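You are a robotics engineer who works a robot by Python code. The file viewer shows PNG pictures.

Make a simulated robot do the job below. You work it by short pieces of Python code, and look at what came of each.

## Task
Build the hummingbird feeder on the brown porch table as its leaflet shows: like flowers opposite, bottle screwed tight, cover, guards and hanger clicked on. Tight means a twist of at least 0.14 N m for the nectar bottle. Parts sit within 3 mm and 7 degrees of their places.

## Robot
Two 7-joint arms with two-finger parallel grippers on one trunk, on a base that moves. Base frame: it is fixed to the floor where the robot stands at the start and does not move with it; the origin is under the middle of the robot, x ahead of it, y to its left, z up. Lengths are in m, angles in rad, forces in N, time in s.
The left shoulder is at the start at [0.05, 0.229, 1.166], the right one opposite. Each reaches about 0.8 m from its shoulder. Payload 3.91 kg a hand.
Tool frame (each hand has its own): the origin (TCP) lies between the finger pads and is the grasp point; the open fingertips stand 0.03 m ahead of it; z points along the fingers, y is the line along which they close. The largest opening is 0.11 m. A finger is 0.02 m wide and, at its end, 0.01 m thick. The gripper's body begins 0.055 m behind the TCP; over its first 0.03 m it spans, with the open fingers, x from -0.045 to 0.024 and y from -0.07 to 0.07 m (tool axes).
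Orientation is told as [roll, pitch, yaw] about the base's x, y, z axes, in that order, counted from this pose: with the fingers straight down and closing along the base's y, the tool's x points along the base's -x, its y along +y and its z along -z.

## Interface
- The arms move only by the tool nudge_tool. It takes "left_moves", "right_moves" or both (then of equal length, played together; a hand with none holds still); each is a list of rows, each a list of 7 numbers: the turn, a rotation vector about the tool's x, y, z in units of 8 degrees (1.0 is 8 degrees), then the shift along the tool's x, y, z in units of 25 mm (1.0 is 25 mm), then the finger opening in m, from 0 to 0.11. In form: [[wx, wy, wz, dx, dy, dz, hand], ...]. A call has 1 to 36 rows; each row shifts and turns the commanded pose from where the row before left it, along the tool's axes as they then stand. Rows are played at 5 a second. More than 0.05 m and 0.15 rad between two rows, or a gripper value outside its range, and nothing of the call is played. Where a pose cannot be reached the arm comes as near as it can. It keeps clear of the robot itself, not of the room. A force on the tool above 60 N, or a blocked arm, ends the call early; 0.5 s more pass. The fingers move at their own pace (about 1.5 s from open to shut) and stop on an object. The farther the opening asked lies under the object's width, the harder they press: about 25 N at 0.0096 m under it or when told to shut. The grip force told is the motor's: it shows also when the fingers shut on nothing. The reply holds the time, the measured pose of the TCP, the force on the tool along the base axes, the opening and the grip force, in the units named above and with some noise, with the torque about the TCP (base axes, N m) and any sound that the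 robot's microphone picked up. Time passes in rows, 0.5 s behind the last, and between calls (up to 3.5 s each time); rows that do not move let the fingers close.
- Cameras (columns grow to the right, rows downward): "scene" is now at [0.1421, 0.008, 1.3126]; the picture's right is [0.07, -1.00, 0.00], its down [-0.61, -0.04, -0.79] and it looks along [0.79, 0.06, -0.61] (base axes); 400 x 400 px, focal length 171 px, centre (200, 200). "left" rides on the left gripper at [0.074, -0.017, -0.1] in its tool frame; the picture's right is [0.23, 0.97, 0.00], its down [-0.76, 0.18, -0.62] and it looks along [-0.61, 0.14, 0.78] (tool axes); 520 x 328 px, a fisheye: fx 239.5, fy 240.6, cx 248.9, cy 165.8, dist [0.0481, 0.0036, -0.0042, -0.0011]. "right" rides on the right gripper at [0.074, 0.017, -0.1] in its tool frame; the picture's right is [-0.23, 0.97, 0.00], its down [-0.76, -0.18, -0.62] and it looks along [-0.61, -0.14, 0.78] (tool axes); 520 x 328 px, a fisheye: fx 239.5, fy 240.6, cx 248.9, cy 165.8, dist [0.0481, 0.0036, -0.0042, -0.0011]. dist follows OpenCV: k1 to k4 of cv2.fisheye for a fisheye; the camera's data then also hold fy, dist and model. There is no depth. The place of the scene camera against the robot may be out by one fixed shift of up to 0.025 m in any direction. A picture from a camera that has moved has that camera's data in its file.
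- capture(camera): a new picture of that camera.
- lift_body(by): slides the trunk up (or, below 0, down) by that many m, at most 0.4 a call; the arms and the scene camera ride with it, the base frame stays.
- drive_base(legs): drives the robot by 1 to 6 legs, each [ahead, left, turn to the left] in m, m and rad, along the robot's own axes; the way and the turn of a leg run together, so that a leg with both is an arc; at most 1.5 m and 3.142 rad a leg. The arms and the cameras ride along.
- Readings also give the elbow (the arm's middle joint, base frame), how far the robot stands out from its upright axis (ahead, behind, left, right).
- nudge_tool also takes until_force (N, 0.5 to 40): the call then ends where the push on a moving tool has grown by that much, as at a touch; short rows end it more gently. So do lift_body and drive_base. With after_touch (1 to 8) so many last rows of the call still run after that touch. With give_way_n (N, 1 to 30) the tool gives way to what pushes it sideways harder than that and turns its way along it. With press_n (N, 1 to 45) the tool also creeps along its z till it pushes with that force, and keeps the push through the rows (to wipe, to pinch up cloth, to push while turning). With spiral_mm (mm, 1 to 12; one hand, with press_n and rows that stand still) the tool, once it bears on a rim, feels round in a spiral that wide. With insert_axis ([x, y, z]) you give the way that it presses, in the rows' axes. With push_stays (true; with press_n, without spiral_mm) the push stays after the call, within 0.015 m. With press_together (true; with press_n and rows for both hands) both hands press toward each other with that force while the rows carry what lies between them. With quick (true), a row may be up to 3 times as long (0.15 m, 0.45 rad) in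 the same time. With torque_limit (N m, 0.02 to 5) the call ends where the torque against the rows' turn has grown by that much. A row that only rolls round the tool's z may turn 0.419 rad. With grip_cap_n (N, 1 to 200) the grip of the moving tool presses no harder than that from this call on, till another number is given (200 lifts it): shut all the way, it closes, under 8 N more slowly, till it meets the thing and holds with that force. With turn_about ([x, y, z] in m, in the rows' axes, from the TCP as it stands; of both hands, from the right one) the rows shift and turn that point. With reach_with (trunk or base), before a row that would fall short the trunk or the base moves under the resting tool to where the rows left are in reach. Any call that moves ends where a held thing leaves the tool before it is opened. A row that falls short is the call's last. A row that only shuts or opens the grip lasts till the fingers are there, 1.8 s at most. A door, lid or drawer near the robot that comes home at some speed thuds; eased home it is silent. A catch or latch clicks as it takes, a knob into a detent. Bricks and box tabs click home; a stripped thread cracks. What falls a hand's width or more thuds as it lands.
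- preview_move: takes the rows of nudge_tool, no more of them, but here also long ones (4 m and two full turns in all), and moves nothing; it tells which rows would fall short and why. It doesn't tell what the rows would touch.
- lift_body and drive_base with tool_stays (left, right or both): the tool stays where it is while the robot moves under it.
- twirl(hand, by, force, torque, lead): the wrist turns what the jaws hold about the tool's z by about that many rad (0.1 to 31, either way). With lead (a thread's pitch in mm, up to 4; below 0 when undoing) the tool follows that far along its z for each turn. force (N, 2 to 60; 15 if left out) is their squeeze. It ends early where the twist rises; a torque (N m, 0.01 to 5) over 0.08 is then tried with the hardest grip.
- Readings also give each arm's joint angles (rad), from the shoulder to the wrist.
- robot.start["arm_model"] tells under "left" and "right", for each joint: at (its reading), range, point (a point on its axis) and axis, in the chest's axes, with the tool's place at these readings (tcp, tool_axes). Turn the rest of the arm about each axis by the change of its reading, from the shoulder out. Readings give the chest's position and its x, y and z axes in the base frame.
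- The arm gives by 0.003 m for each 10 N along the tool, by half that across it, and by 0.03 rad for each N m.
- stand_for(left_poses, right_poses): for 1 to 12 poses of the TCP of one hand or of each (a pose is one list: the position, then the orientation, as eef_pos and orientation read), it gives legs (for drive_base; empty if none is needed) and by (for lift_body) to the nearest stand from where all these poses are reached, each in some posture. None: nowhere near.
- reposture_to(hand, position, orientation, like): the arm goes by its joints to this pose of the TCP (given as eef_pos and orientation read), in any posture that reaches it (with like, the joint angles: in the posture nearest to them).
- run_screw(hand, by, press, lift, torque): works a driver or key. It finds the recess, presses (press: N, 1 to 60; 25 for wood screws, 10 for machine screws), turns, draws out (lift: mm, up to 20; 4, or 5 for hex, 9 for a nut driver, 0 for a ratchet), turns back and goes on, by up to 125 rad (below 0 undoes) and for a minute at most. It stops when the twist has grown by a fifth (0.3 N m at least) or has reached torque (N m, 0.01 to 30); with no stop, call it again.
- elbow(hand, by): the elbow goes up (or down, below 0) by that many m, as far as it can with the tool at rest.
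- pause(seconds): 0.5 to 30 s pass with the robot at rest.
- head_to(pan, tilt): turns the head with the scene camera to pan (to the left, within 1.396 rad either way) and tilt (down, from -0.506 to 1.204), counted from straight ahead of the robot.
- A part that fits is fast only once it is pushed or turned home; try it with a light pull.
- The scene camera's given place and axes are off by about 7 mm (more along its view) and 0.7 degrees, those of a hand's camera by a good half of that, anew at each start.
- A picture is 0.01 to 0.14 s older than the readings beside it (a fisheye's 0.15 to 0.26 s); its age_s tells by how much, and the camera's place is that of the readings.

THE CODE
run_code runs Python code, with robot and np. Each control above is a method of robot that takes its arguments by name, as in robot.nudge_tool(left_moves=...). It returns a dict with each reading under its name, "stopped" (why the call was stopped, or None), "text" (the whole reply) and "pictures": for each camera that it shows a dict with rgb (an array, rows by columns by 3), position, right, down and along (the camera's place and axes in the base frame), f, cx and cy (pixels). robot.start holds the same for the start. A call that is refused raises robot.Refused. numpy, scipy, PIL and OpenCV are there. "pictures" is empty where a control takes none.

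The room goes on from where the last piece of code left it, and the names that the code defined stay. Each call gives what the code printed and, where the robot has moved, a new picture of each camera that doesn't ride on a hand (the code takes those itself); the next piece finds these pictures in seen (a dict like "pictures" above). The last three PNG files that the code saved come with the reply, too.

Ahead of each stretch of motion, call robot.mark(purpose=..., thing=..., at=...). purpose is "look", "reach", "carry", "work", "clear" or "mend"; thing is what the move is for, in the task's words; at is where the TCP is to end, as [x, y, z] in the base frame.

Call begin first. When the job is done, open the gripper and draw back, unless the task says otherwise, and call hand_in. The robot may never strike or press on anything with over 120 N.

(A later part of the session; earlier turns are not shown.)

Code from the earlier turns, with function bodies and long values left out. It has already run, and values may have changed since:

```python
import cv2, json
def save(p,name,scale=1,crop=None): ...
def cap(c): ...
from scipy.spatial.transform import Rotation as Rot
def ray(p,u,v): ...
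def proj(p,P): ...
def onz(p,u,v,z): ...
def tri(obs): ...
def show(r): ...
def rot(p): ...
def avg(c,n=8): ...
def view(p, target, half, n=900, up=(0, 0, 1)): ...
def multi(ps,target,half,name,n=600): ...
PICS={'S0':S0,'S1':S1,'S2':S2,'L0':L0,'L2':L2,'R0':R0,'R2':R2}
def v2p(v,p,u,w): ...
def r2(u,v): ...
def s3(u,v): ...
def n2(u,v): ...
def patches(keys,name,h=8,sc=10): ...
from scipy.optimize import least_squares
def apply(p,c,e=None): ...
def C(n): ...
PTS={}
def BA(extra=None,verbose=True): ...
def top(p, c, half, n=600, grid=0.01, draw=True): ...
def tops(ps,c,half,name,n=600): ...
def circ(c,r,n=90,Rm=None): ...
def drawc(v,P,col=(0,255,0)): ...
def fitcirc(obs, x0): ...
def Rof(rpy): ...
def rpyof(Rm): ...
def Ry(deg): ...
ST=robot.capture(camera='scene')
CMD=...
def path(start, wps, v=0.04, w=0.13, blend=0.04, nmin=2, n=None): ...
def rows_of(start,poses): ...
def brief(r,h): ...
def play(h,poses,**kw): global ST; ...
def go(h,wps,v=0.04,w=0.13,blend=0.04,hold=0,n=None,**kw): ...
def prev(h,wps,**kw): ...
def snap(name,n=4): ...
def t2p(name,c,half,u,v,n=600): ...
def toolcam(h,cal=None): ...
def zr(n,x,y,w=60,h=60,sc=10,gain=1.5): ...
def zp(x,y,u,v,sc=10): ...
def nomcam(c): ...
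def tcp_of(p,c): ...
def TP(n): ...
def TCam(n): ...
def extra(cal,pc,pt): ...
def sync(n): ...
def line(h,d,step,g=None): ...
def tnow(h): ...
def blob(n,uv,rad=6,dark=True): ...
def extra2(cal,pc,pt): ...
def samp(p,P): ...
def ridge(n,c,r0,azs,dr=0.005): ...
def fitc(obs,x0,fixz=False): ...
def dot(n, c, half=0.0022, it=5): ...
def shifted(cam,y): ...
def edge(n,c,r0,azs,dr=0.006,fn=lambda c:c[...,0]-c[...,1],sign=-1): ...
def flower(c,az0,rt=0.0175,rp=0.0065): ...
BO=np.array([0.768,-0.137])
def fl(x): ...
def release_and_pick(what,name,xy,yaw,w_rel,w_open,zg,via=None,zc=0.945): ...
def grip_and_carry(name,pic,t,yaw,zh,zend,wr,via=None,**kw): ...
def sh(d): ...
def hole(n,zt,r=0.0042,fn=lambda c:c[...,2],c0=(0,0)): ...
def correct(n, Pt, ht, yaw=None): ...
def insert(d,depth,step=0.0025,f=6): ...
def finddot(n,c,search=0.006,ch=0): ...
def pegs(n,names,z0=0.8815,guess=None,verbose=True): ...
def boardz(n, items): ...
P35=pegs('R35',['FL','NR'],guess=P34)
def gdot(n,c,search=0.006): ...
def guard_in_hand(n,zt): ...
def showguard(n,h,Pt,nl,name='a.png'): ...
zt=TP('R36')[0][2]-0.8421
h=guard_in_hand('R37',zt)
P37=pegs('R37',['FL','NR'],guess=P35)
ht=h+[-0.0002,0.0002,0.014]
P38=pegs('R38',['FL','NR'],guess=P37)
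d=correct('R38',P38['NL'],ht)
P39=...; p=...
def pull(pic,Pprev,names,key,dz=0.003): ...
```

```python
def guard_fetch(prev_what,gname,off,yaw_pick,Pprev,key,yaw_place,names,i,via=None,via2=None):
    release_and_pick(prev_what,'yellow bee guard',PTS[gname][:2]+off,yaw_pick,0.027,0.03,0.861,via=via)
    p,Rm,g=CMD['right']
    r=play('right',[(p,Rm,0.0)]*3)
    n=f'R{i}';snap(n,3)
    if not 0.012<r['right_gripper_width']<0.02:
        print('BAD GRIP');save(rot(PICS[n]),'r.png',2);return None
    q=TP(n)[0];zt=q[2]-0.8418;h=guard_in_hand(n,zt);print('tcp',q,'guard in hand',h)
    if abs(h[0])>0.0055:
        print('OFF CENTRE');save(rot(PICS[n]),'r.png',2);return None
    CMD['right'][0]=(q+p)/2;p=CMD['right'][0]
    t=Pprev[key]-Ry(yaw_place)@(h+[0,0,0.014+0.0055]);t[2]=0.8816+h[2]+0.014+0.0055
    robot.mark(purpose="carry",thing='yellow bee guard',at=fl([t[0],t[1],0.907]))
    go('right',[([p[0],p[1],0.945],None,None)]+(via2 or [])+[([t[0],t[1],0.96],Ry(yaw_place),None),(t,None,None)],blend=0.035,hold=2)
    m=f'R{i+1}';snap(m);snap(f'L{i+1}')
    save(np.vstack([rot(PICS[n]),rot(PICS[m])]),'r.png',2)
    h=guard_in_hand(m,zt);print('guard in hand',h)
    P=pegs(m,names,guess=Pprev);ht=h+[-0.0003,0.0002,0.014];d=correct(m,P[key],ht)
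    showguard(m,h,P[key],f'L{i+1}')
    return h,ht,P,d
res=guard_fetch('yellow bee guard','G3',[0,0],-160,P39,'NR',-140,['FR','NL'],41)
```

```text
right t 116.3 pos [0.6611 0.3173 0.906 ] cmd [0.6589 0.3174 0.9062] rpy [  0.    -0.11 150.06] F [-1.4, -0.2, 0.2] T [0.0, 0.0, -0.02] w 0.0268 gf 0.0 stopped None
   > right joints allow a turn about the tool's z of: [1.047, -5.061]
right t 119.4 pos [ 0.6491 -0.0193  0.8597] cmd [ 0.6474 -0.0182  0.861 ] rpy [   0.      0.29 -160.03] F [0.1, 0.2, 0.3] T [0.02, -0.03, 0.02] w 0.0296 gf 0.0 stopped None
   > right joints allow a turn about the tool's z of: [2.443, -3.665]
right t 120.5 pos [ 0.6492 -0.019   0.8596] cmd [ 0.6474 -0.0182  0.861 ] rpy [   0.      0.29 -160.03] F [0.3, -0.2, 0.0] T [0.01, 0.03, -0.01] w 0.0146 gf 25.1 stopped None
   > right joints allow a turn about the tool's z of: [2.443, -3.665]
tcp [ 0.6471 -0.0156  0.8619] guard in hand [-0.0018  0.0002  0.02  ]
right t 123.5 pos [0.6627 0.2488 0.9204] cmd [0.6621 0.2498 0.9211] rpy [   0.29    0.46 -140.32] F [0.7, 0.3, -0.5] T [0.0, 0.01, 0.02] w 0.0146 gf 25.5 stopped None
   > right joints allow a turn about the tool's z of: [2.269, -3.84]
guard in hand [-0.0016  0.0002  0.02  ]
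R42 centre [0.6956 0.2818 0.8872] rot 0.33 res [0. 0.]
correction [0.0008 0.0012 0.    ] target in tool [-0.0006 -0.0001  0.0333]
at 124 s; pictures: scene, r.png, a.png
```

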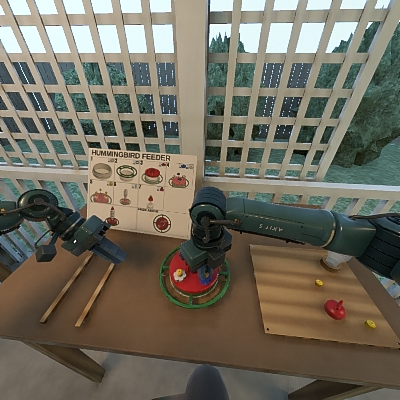

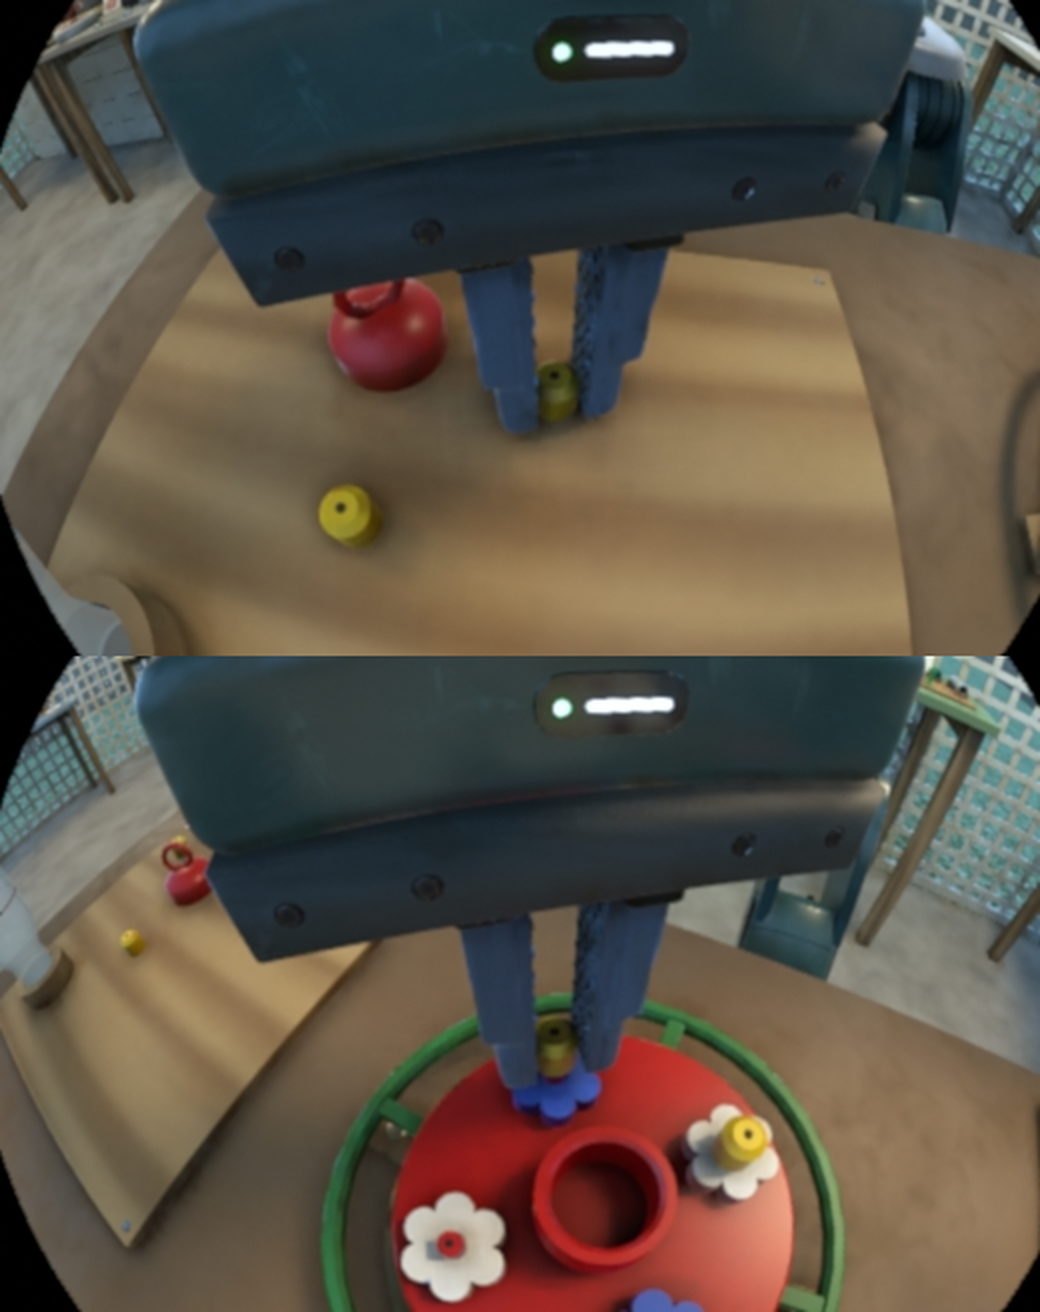

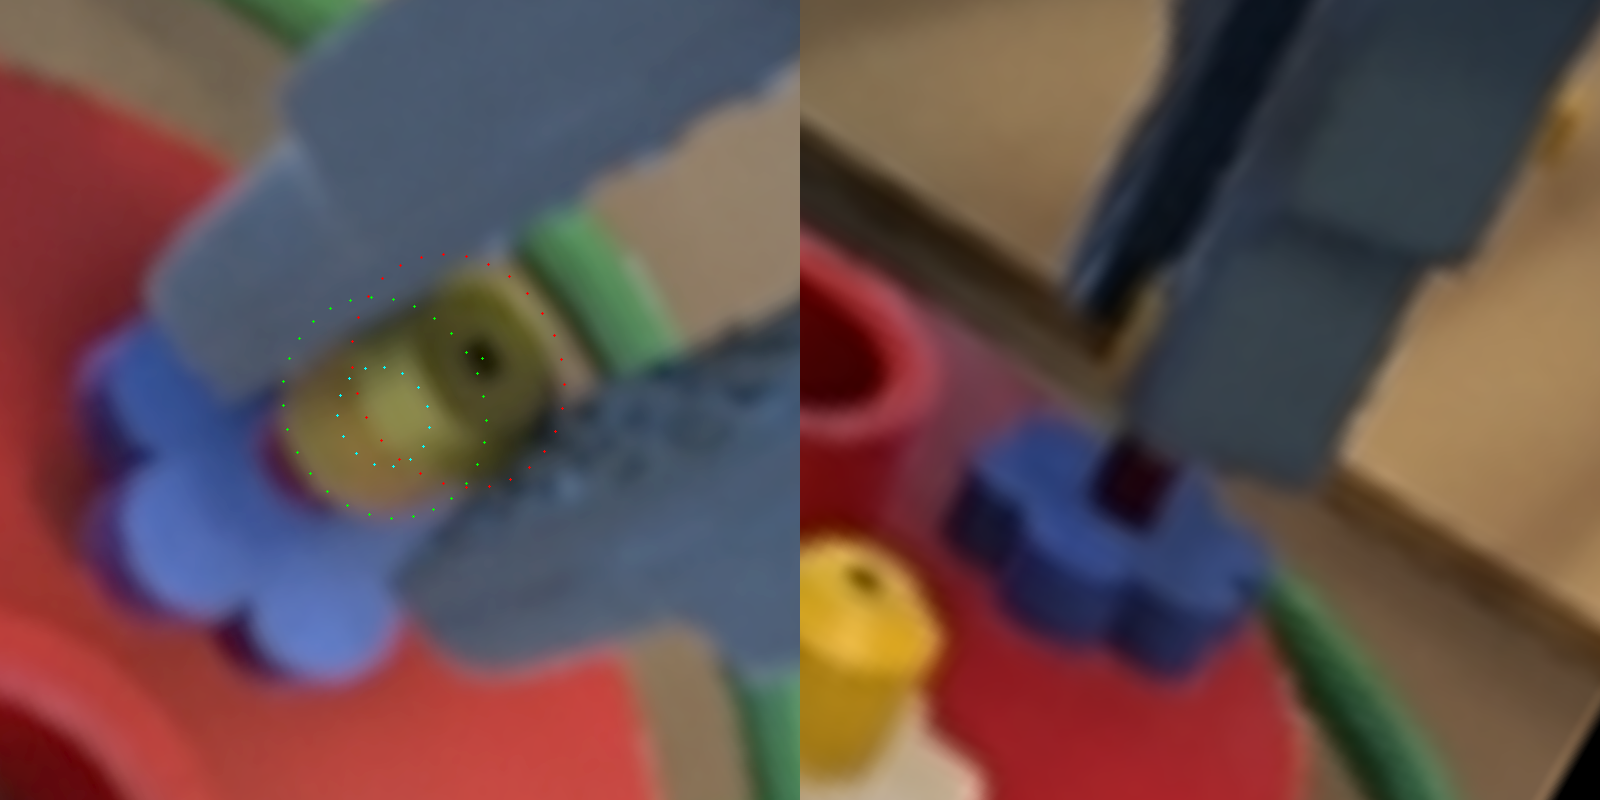

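```python
GUARDED={'NL'};DG=0.008;ROT=-0.5
U4={'FL':1+1j,'FR':1-1j,'NL':-1+1j,'NR':-1-1j,'C':0}
def pegs(n,names,guess=None,z0=0.8816,verbose=True):
    cam=C(n)
    uv={k:proj(cam,gdot(n,[*guess[k][:2],z0+DG]) if k in GUARDED else dot(n,finddot(n,[*guess[k][:2],z0]),0.0022))[0] for k in names}
    def pt(x,k,top=False):
        w=x[0]+1j*x[1]+0.0475/2**.5*U4[k]*np.exp(1j*x[3]);return np.array([w.real,w.imag,x[2]+(DG if top and k in GUARDED else 0)])
    def f(x): return np.concatenate([(proj(cam,pt(x,k,True))[0]-uv[k])/0.2 for k in names]+[[(x[2]-z0)/0.0015,(np.degrees(x[3])-ROT)/0.5]])
    s=least_squares(f,[*guess['C'][:2],z0,0],x_scale=0.001)
    if verbose: print(n,'centre',s.x[:3],'rot',np.degrees(s.x[3]).round(2),'res',s.fun.round(1))
    return {k:pt(s.x,k) for k in U4}
h,ht,P,d=res
P42=pegs('R42',['FR','NL'],guess=P39);d=correct('R42',P42['NR'],ht)
def guard_set(i,P,key,names,h,ht,d):
    q,Rt=TP(f'R{i}');gap=(Rt.T@(P[key]-q))[2]-ht[2]
    p,Rm,g=CMD['right']
    if np.linalg.norm(d)>0.0015:
        go('right',[(p+d+[0,0,-(gap-0.0022)],None,None)],n=2,hold=2)
        snap(f'R{i}a');P=pegs(f'R{i}a',names,guess=P);d=correct(f'R{i}a',P[key],ht);gap=0.0025
    if np.linalg.norm(d)>0.003: return None
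    robot.mark(purpose="work",thing="yellow bee guard",at=fl([*(CMD['right'][0]+d)[:2],0.8896+h[2]]))
    r=insert(d,gap+0.016,step=0.002,f=10)
    m=f'R{i+1}';snap(m);snap(f'L{i+1}')
    q,Rt=TP(m);P=pegs(m,names,guess=P);print(q,'peg in tool',Rt.T@(P[key]-q),'guard',guard_in_hand(m,h[2]))
    showguard(m,h,P[key],f'L{i+1}','b.png');sync(m)
    if 'snap' in r['text']: pull(m+'p',P,names,key)
    return P
P43=guard_set(42,P42,'NR',['FR','NL'],h,ht,d)
```

```text
R42 centre [0.6959 0.2809 0.8809] rot -0.55 res [ 0.  -0.  -0.1  0.  -0.5 -0.1]
correction [0.0006 0.0008 0.    ] target in tool [-0.001   0.0001  0.0396]
right t 126.2 pos [0.6645 0.2489 0.9078] cmd [0.6645 0.2489 0.9078] rpy [   0.17    0.23 -140.15] F [-2.2, -0.5, 0.3] T [0.02, 0.03, 0.03] w 0.0146 gf 24.9 stopped stopped in row 11 (right hand): the force on the tool changed by as much as was asked; the commanded pose now lies on the row's line, as far along as the tool got
   > right joints allow a turn about the tool's z of: [2.269, -3.84]
   > heard: snap
   > stopped in row 11 (right hand): the force on the tool changed by as much as was asked; the commanded pose now lies on the row's line, as far along as the tool got
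R43 centre [0.6948 0.2819 0.8816] rot -0.6 res [-0.  -0.   0.   0.  -0.  -0.2]
[0.6617 0.2498 0.9088] peg in tool [-0.0015  0.0002  0.0273] guard [-0.0016  0.0002  0.02  ]
sync right [-0.0028  0.0009  0.001 ] [-0.0124 -0.0403 -0.03  ]
right t 127.0 pos [0.6645 0.2498 0.9098] cmd [0.6617 0.2498 0.9118] rpy [   0.29    0.23 -140.15] F [0.4, -0.2, -1.5] T [-0.02, 0.04, 0.0] w 0.0146 gf 25.0 stopped None
   > right joints allow a turn about the tool's z of: [2.269, -3.84]
R43p centre [0.6946 0.2814 0.8821] rot -0.92 res [-0.1 -0.1  0.1  0.1  0.3 -0.8]
tcp [0.6613 0.2494 0.91  ] peg in tool under pull [-0.0014  0.0002  0.028 ]
right t 127.8 pos [0.6643 0.2506 0.9066] cmd [0.6617 0.2498 0.9088] rpy [   0.34    0.46 -140.15] F [-1.0, -0.4, 2.0] T [-0.04, 0.01, -0.01] w 0.0146 gf 25.1 stopped None
   > right joints allow a turn about the tool's z of: [2.269, -3.84]
at 128 s; pictures: scene, b.png
```

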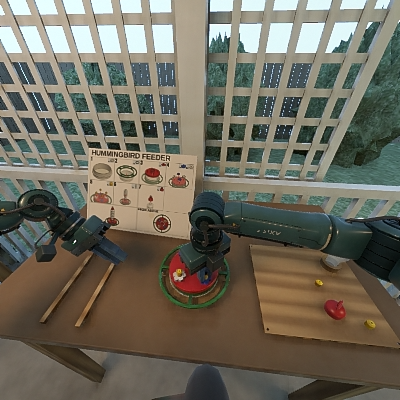

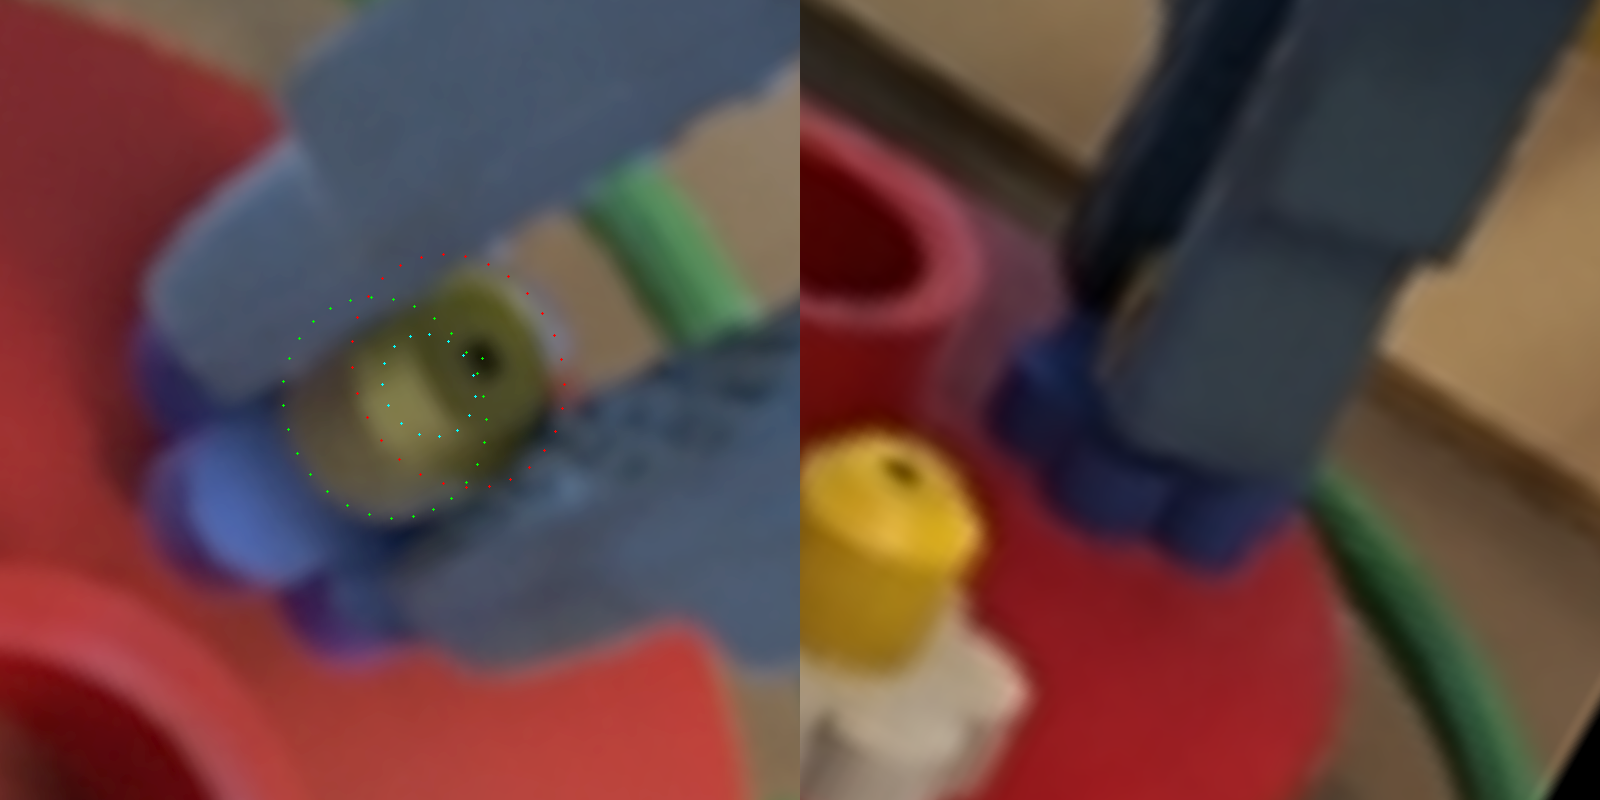

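```python
GUARDED={'NL','NR'};DG=0.0077
def fk(h,q,chest):
    m=robot.start['arm_model'][h];P=[np.array(x,float) for x in m['point']]+[np.array(m['tcp'],float)];A=[np.array(x,float) for x in m['axis']]
    for i in range(7):
        Rm=Rot.from_rotvec(A[i]/np.linalg.norm(A[i])*(q[i]-m['at'][i])).as_matrix()
        for j in range(i+1,8): P[j]=P[i]+Rm@(P[j]-P[i])
        for j in range(i+1,7): A[j]=Rm@A[j]
    return [p+chest for p in P],A
snap('S44')
Pj,Aj=fk('right',ST['right_joint angles'],np.array(ST['chest position']));print(Pj[5],Aj[5],Pj[7],ST['chest position'],ST['trunk travel left (down, up)'])
v=view(C('S44'),Pj[5],0.12,800)
a=Aj[5];b=np.cross(a,[0,0,1.]);Rm=np.stack([b,np.cross(a,b),a],1)
for s_,col in((-0.04,(0,255,0)),(0.04,(255,255,0))): drawc(v,circ(Pj[5]+a*s_,0.04,40,Rm),col)
save(np.clip(v['rgb']*1.6,0,255).astype(np.uint8),'a.png')
X,e=tri([(C('R27'),*r2(202,293)),(C('R6'),*r2(923,927-656)),(C('R16'),*r2(993,1274-656)),(C('R28'),*r2(122,899-656))]);print(X,e)
HG=X[:2]
vs=[view(C(n),[*HG,0.855],0.045,500) for n in ('R27','R6','R9','R41')]
for v in vs:
    drawc(v,[[*HG,z] for z in np.arange(0.827,0.9,0.005)]);drawc(v,circ([*HG,0.827],0.02,30),(0,255,255))
save(np.hstack([v['rgb'] for v in vs]),'b.png')
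```

```text
[0.6628 0.2491 1.0983] [-0.9963  0.0851 -0.0068] [0.6641 0.249  0.9083] [0.2746, 0.2395, 1.1652] [-0.385, 0.118]
[ 0.6314 -0.0782  0.8573] [0.0028, 0.0009, 0.0042, 0.0024]
at 128 s; pictures: a.png, b.png
```

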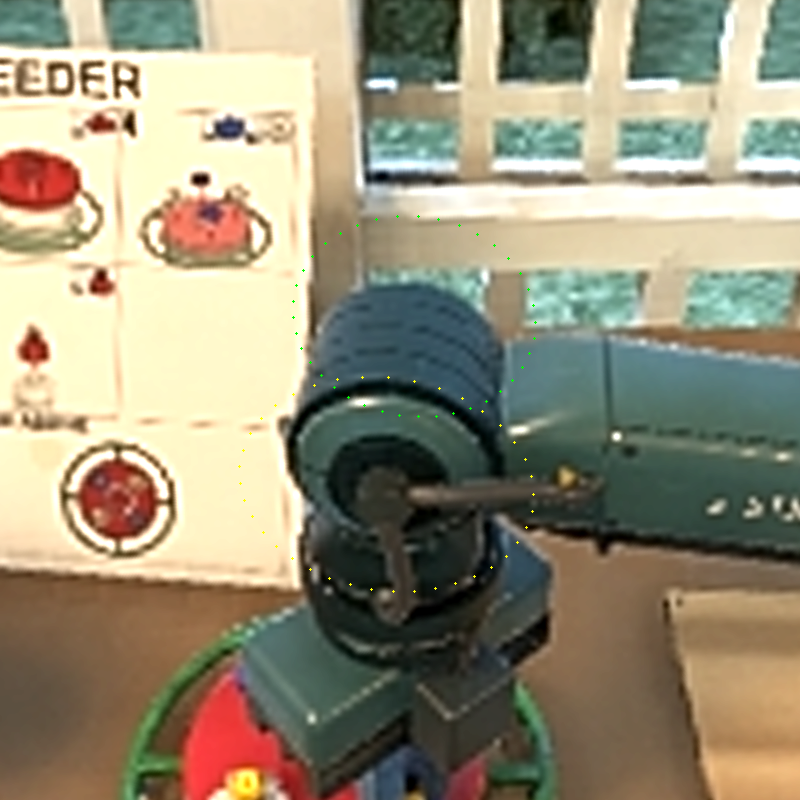

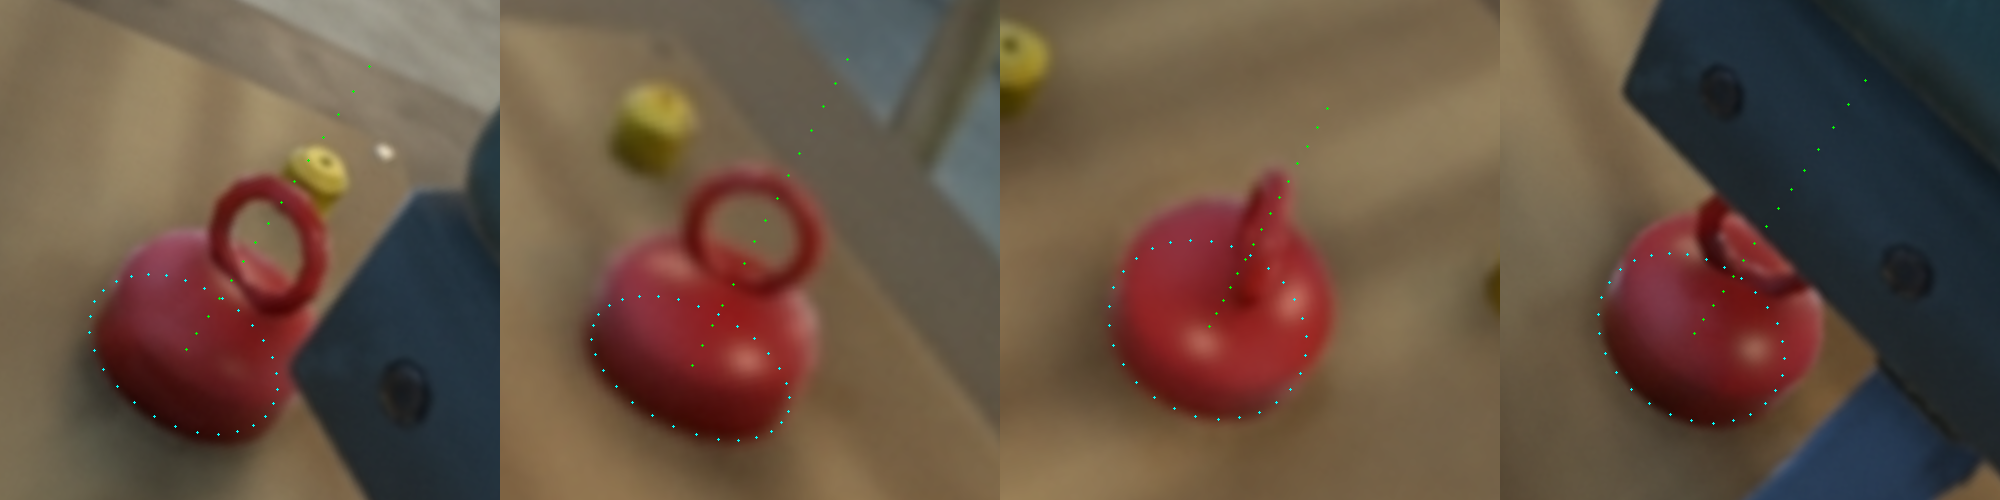

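```python
Pp={k:P43[k]+[0.003,-0.0005,0] for k in P43}
res=guard_fetch('yellow bee guard','G2',[-0.0005,0.0005],-45,Pp,'FR',-38,['FL','NR'],45,via=[([0.68,-0.02,0.94],Ry(-47),None)],via2=[([0.69,0.02,0.95],None,None)])
```

```text
right t 128.6 pos [0.6646 0.251  0.907 ] cmd [0.6617 0.2498 0.9088] rpy [  -0.11    0.   -140.2 ] F [-0.4, -0.1, 0.9] T [0.01, 0.0, 0.01] w 0.0265 gf 0.2 stopped None
   > right joints allow a turn about the tool's z of: [2.269, -3.84]
right t 132.7 pos [ 0.7008 -0.0709  0.8586] cmd [ 0.6979 -0.0706  0.861 ] rpy [ -0.29   0.   -44.98] F [-0.6, 0.1, 0.2] T [-0.02, 0.01, 0.04] w 0.0296 gf 0.1 stopped None
   > right joints allow a turn about the tool's z of: [4.538, -1.396]
right t 133.8 pos [ 0.7013 -0.071   0.8586] cmd [ 0.6979 -0.0706  0.861 ] rpy [ -0.29   0.   -44.98] F [0.0, -0.6, 0.1] T [-0.01, -0.01, -0.01] w 0.0142 gf 25.1 stopped None
   > right joints allow a turn about the tool's z of: [4.538, -1.396]
tcp [ 0.6996 -0.0708  0.8579] guard in hand [0.0006 0.0004 0.0161]
right t 136.9 pos [0.7322 0.248  0.9171] cmd [0.7313 0.2468 0.9172] rpy [ -0.06   0.29 -37.93] F [0.9, 0.1, -0.1] T [-0.03, -0.02, -0.03] w 0.0142 gf 25.0 stopped None
   > right joints allow a turn about the tool's z of: [4.363, -1.745]
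guard in hand [0.0006 0.0004 0.0161]
R46 centre [0.6981 0.2817 0.8807] rot -0.83 res [ 0.1 -0.1 -0.1  0.1 -0.6 -0.7]
correction [ 0.0002 -0.0004  0.    ] target in tool [-0.0001  0.0004  0.0352]
at 137 s; pictures: scene, r.png, a.png
```

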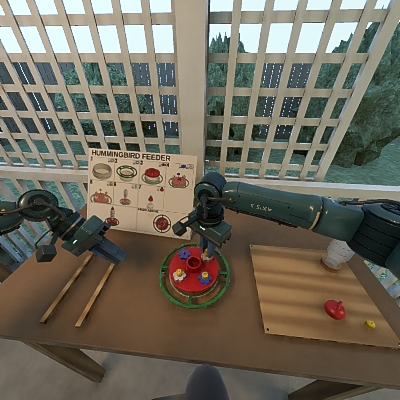

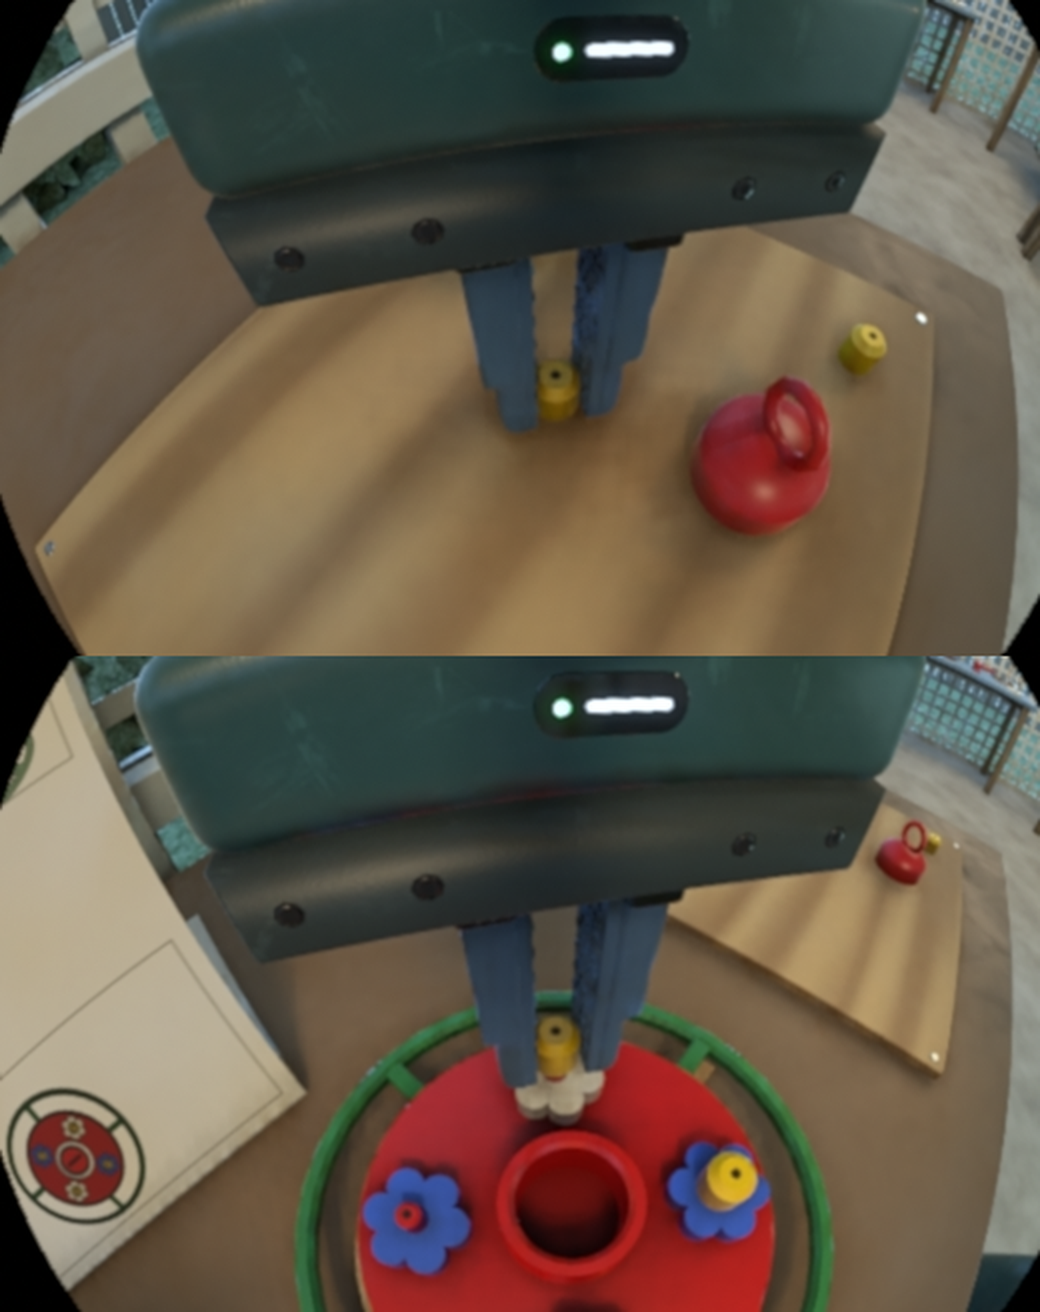

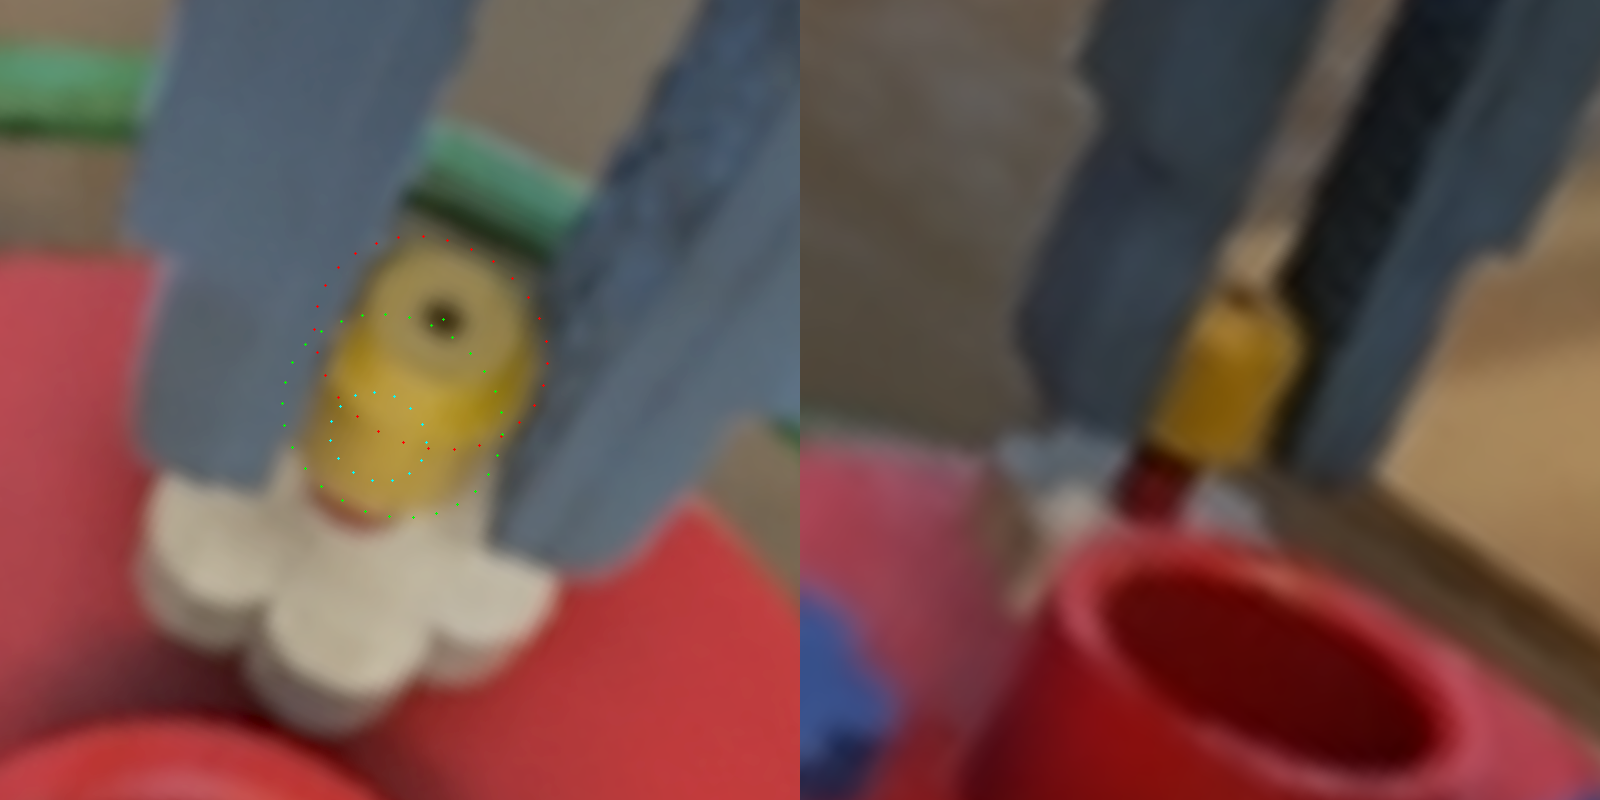

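```python
ROT=-0.8
h,ht,P,d=res
P47=guard_set(46,P,'FR',['FL','NR'],h,ht,d)
```

```text
right t 139.6 pos [0.7326 0.2473 0.9068] cmd [0.7326 0.2473 0.9068] rpy [  0.06   0.34 -38.04] F [-0.9, 1.3, -0.1] T [0.02, 0.02, 0.02] w 0.0142 gf 24.7 stopped stopped in row 11 (right hand): the force on the tool changed by as much as was asked; the commanded pose now lies on the row's line, as far along as the tool got
   > right joints allow a turn about the tool's z of: [4.363, -1.745]
   > heard: snap
   > stopped in row 11 (right hand): the force on the tool changed by as much as was asked; the commanded pose now lies on the row's line, as far along as the tool got
R47 centre [0.6996 0.2816 0.8821] rot -0.79 res [-0.   0.   0.  -0.   0.3  0. ]
[0.7325 0.2475 0.907 ] peg in tool [-0.0004  0.0003  0.0249] guard [0.0006 0.0004 0.0161]
sync right [-0.0001  0.0002  0.0002] [-0.0496  0.0771  0.1283]
right t 140.4 pos [0.7333 0.2458 0.907 ] cmd [0.7325 0.2475 0.91  ] rpy [  0.     0.34 -38.04] F [-0.6, -0.1, -2.4] T [-0.09, -0.05, 0.0] w 0.0142 gf 25.0 stopped None
   > right joints allow a turn about the tool's z of: [4.363, -1.745]
R47p centre [0.6991 0.2815 0.8828] rot -1.14 res [-0.1 -0.1  0.1  0.1  0.8 -0.7]
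tcp [0.7317 0.2472 0.9082] peg in tool under pull [-0.0003  0.0002  0.0254]
right t 141.0 pos [0.7341 0.245  0.9062] cmd [0.7325 0.2475 0.907 ] rpy [  0.     0.34 -37.93] F [-0.5, -0.2, 0.6] T [-0.05, 0.02, -0.02] w 0.0142 gf 25.0 stopped None
   > right joints allow a turn about the tool's z of: [4.363, -1.745]
at 141 s; pictures: scene, b.png
```

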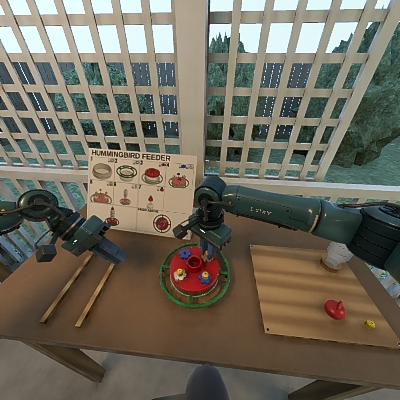

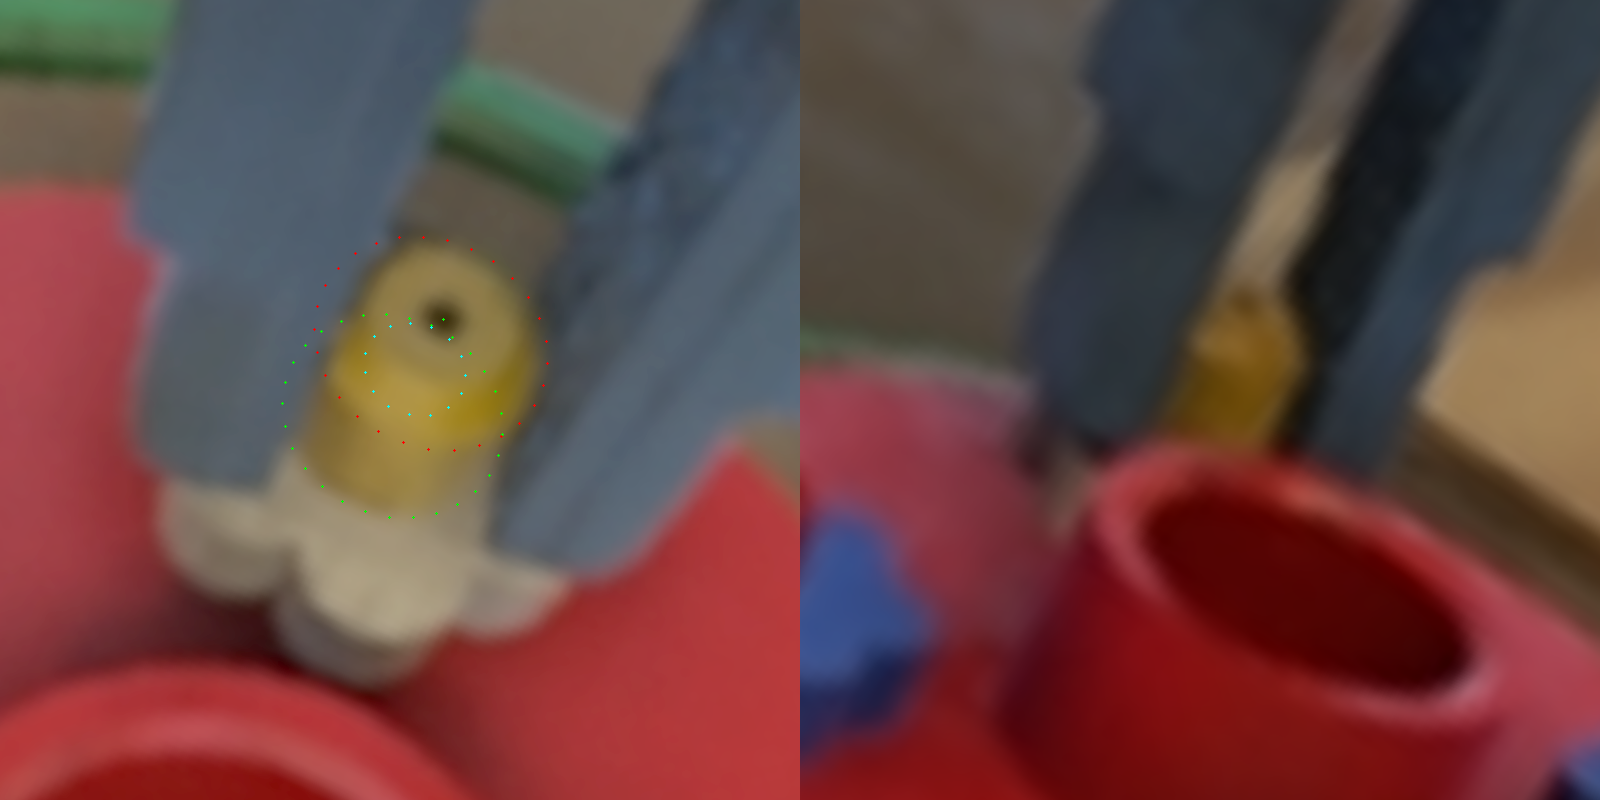

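```python
GUARDED={'NL','NR','FR'};ROT=-1.0
Pp={k:P47[k]+[-0.0007,0.002,0] for k in P47}
res=guard_fetch('yellow bee guard','G4',[0,0.0005],-20,Pp,'FL',35,['FR','NL'],48)
```

```text
right t 141.8 pos [0.7335 0.2454 0.9055] cmd [0.7325 0.2475 0.907 ] rpy [  0.06   0.23 -37.99] F [0.2, -0.4, 0.3] T [0.0, -0.01, -0.03] w 0.0275 gf 0.0 stopped None
   > right joints allow a turn about the tool's z of: [4.363, -1.745]
right t 145.2 pos [ 0.6086 -0.1452  0.8585] cmd [ 0.6063 -0.1437  0.861 ] rpy [  0.23  -0.23 -19.77] F [-0.9, -0.1, -0.4] T [0.03, 0.0, -0.03] w 0.0305 gf 0.0 stopped None
   > right joints allow a turn about the tool's z of: [5.061, -0.698]
right t 146.3 pos [ 0.6083 -0.1452  0.8587] cmd [ 0.6063 -0.1437  0.861 ] rpy [  0.23  -0.23 -19.77] F [-0.2, -0.3, 0.0] T [-0.02, 0.02, -0.01] w 0.0143 gf 24.7 stopped None
   > right joints allow a turn about the tool's z of: [5.061, -0.698]
tcp [ 0.6069 -0.1444  0.8608] guard in hand [-0.0011  0.0001  0.0191]
right t 150.2 pos [0.7308 0.3139 0.9172] cmd [0.7322 0.316  0.9202] rpy [ 0.   -0.34 34.95] F [-0.4, 0.6, 0.7] T [-0.06, 0.0, -0.03] w 0.0143 gf 24.9 stopped None
   > right joints allow a turn about the tool's z of: [5.76, -0.524]
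guard in hand [-0.001  -0.0001  0.0191]
R49 centre [0.6991 0.2825 0.8822] rot -1.15 res [ 0.1  0.  -0.1 -0.   0.4 -0.3]
correction [ 0.0019 -0.0006  0.    ] target in tool [-0.0025 -0.0014  0.0367]
at 150 s; pictures: scene, r.png, a.png
```

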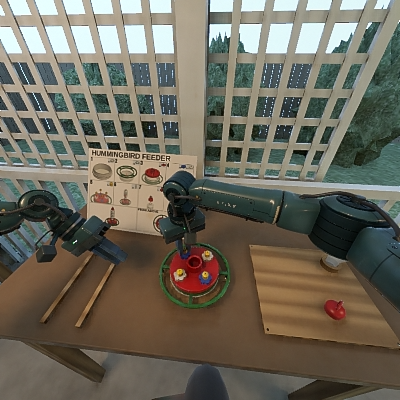

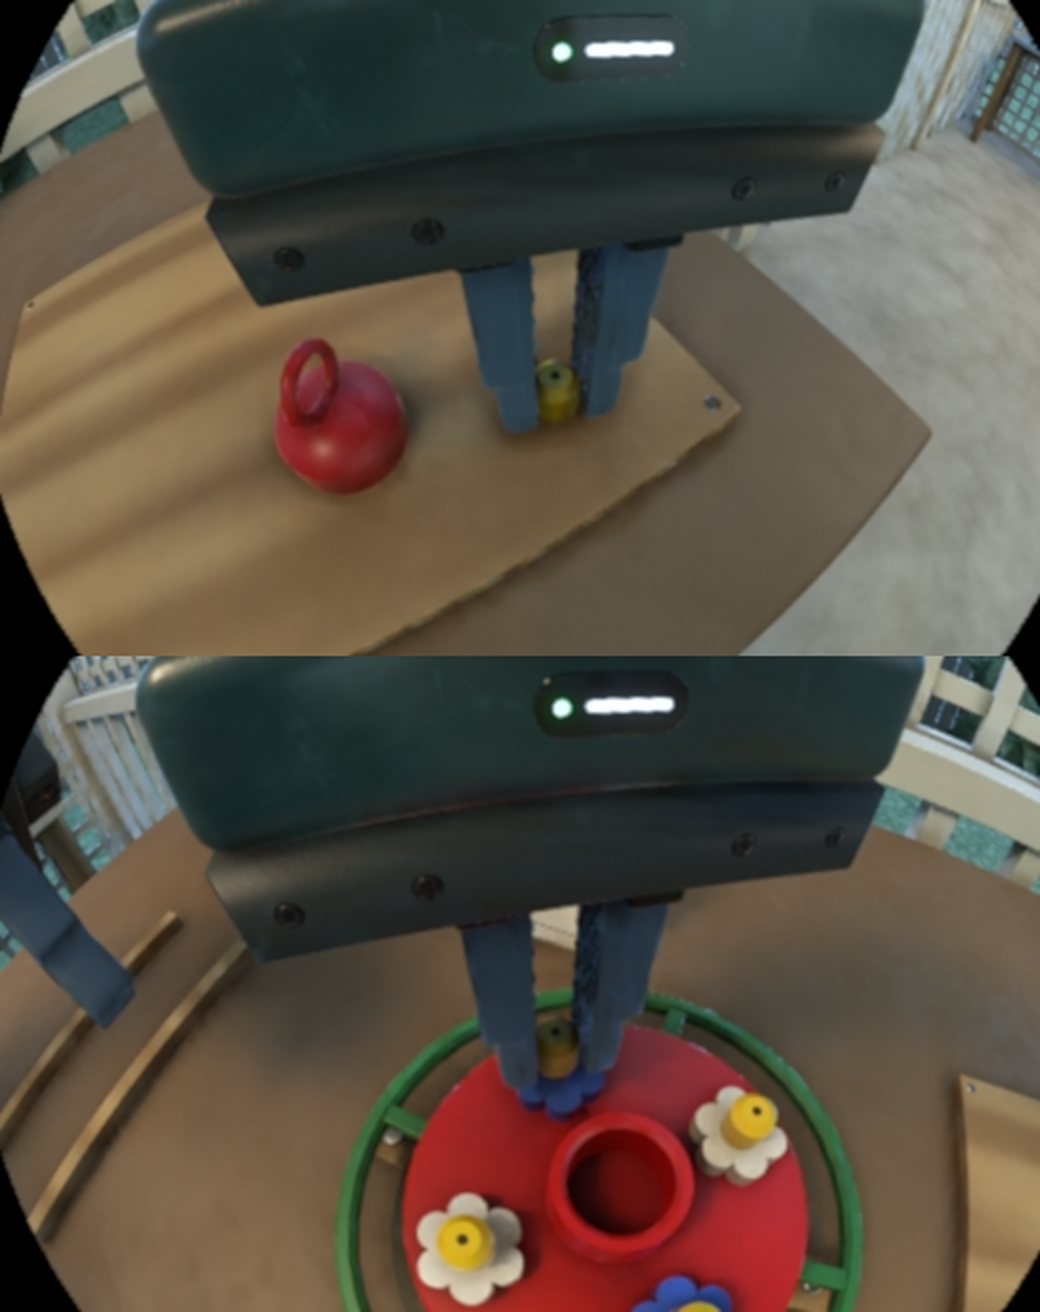

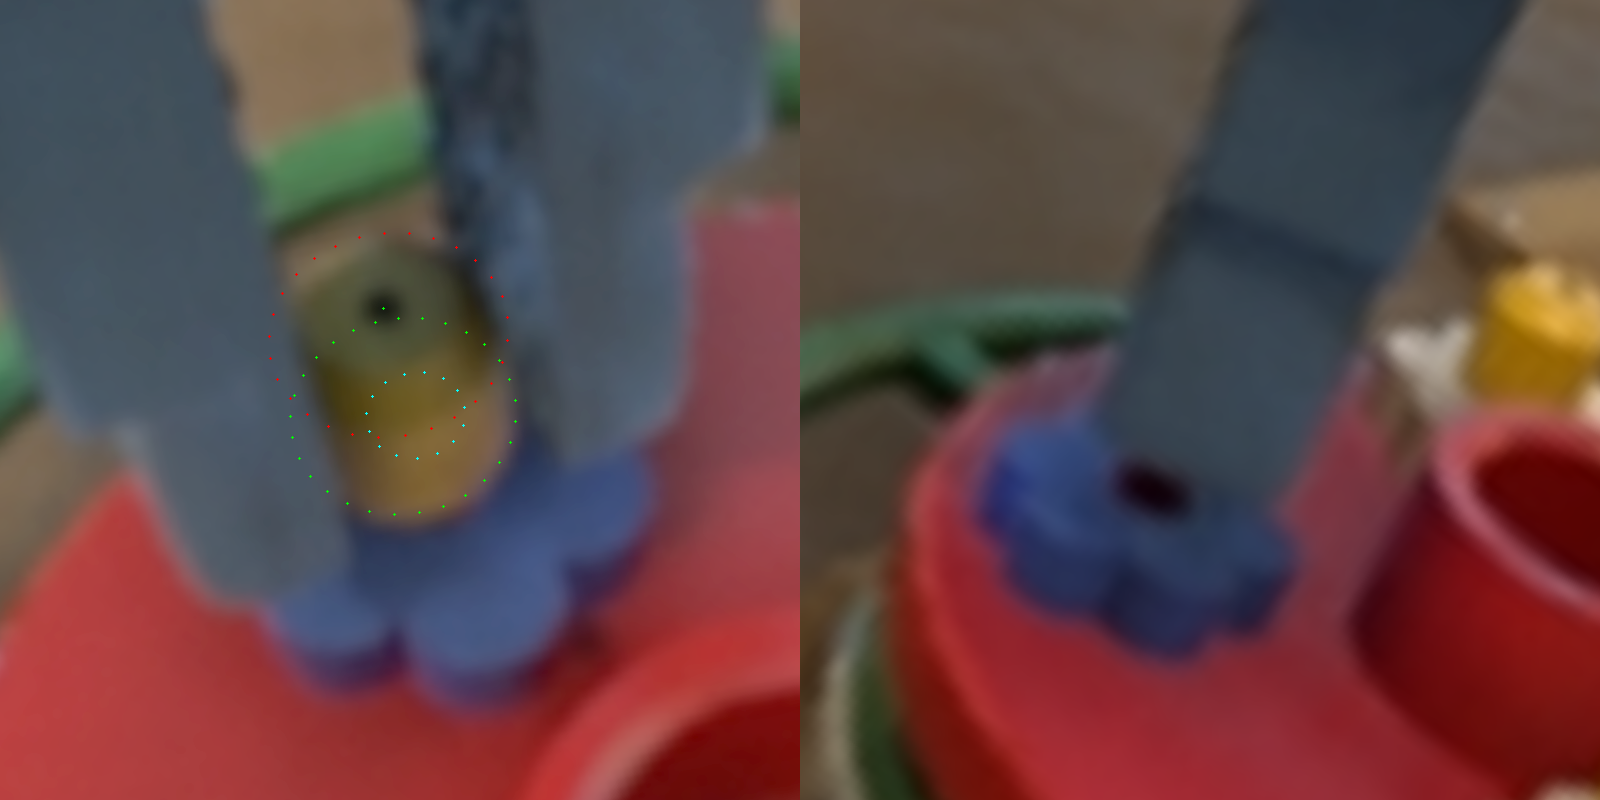

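```python
h,ht,P,d=res
ht=ht+[0.0003,0,0];d=correct('R49',P['FL'],ht)
P50=guard_set(49,P,'FL',['FR','NL'],h,ht,d)
snap('S50')
vs=[view(C(n),[*BO,0.85],0.05,500) for n in ('R16','R26','R36','R42')]
for v in vs:
    drawc(v,[[*BO,z] for z in np.arange(0.828,0.9,0.01)])
    drawc(v,circ([*BO,0.828],0.015,30),(0,255,255))
save(np.hstack([v['rgb'] for v in vs]),'a.png')
```

```text
correction [ 0.0021 -0.0004  0.    ] target in tool [-0.0025 -0.0014  0.0367]
right t 151.1 pos [0.7341 0.3142 0.9164] cmd [0.7343 0.3156 0.9187] rpy [ 0.   -0.34 34.95] F [0.6, 0.8, 0.4] T [-0.01, 0.01, 0.02] w 0.0143 gf 24.7 stopped None
   > right joints allow a turn about the tool's z of: [5.76, -0.524]
R49a centre [0.6983 0.2842 0.882 ] rot -1.19 res [ 0.1  0.  -0.  -0.   0.2 -0.4]
correction [-0.0009 -0.0005  0.    ] target in tool [0.0001 0.0002 0.0352]
right t 153.7 pos [0.7347 0.3136 0.9069] cmd [0.7347 0.3136 0.9069] rpy [-0.11 -0.4  34.95] F [-0.7, -0.6, 1.4] T [0.0, 0.0, 0.01] w 0.0143 gf 25.2 stopped stopped in row 10 (right hand): the force on the tool changed by as much as was asked; the commanded pose now lies on the row's line, as far along as the tool got
   > right joints allow a turn about the tool's z of: [5.76, -0.524]
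   > heard: snap
   > stopped in row 10 (right hand): the force on the tool changed by as much as was asked; the commanded pose now lies on the row's line, as far along as the tool got
R50 centre [0.6986 0.2832 0.8814] rot -1.23 res [ 0.   0.1 -0.  -0.1 -0.2 -0.5]
[0.7323 0.3153 0.9075] peg in tool [-0.0008  0.0002  0.0262] guard [-0.001  -0.      0.0191]
sync right [-0.0024  0.0017  0.0006] [-0.0217  0.0904 -0.0454]
right t 154.5 pos [0.7346 0.3144 0.9088] cmd [0.7323 0.3153 0.9105] rpy [ 0.   -0.4  34.84] F [0.5, 0.0, -1.9] T [0.01, -0.06, 0.01] w 0.0143 gf 25.2 stopped None
   > right joints allow a turn about the tool's z of: [5.76, -0.524]
R50p centre [0.6988 0.2833 0.8839] rot -1.1 res [ 0.2 -0.1 -0.1  0.   1.5 -0.2]
tcp [0.7324 0.3156 0.9108] peg in tool under pull [-0.0007  0.0002  0.0269]
right t 155.2 pos [0.7343 0.3142 0.9067] cmd [0.7323 0.3153 0.9075] rpy [-0.06 -0.4  35.07] F [-0.3, 2.3, 1.4] T [0.02, 0.0, 0.0] w 0.0143 gf 25.2 stopped None
   > right joints allow a turn about the tool's z of: [5.76, -0.524]
at 155 s; pictures: scene, b.png, a.png
```

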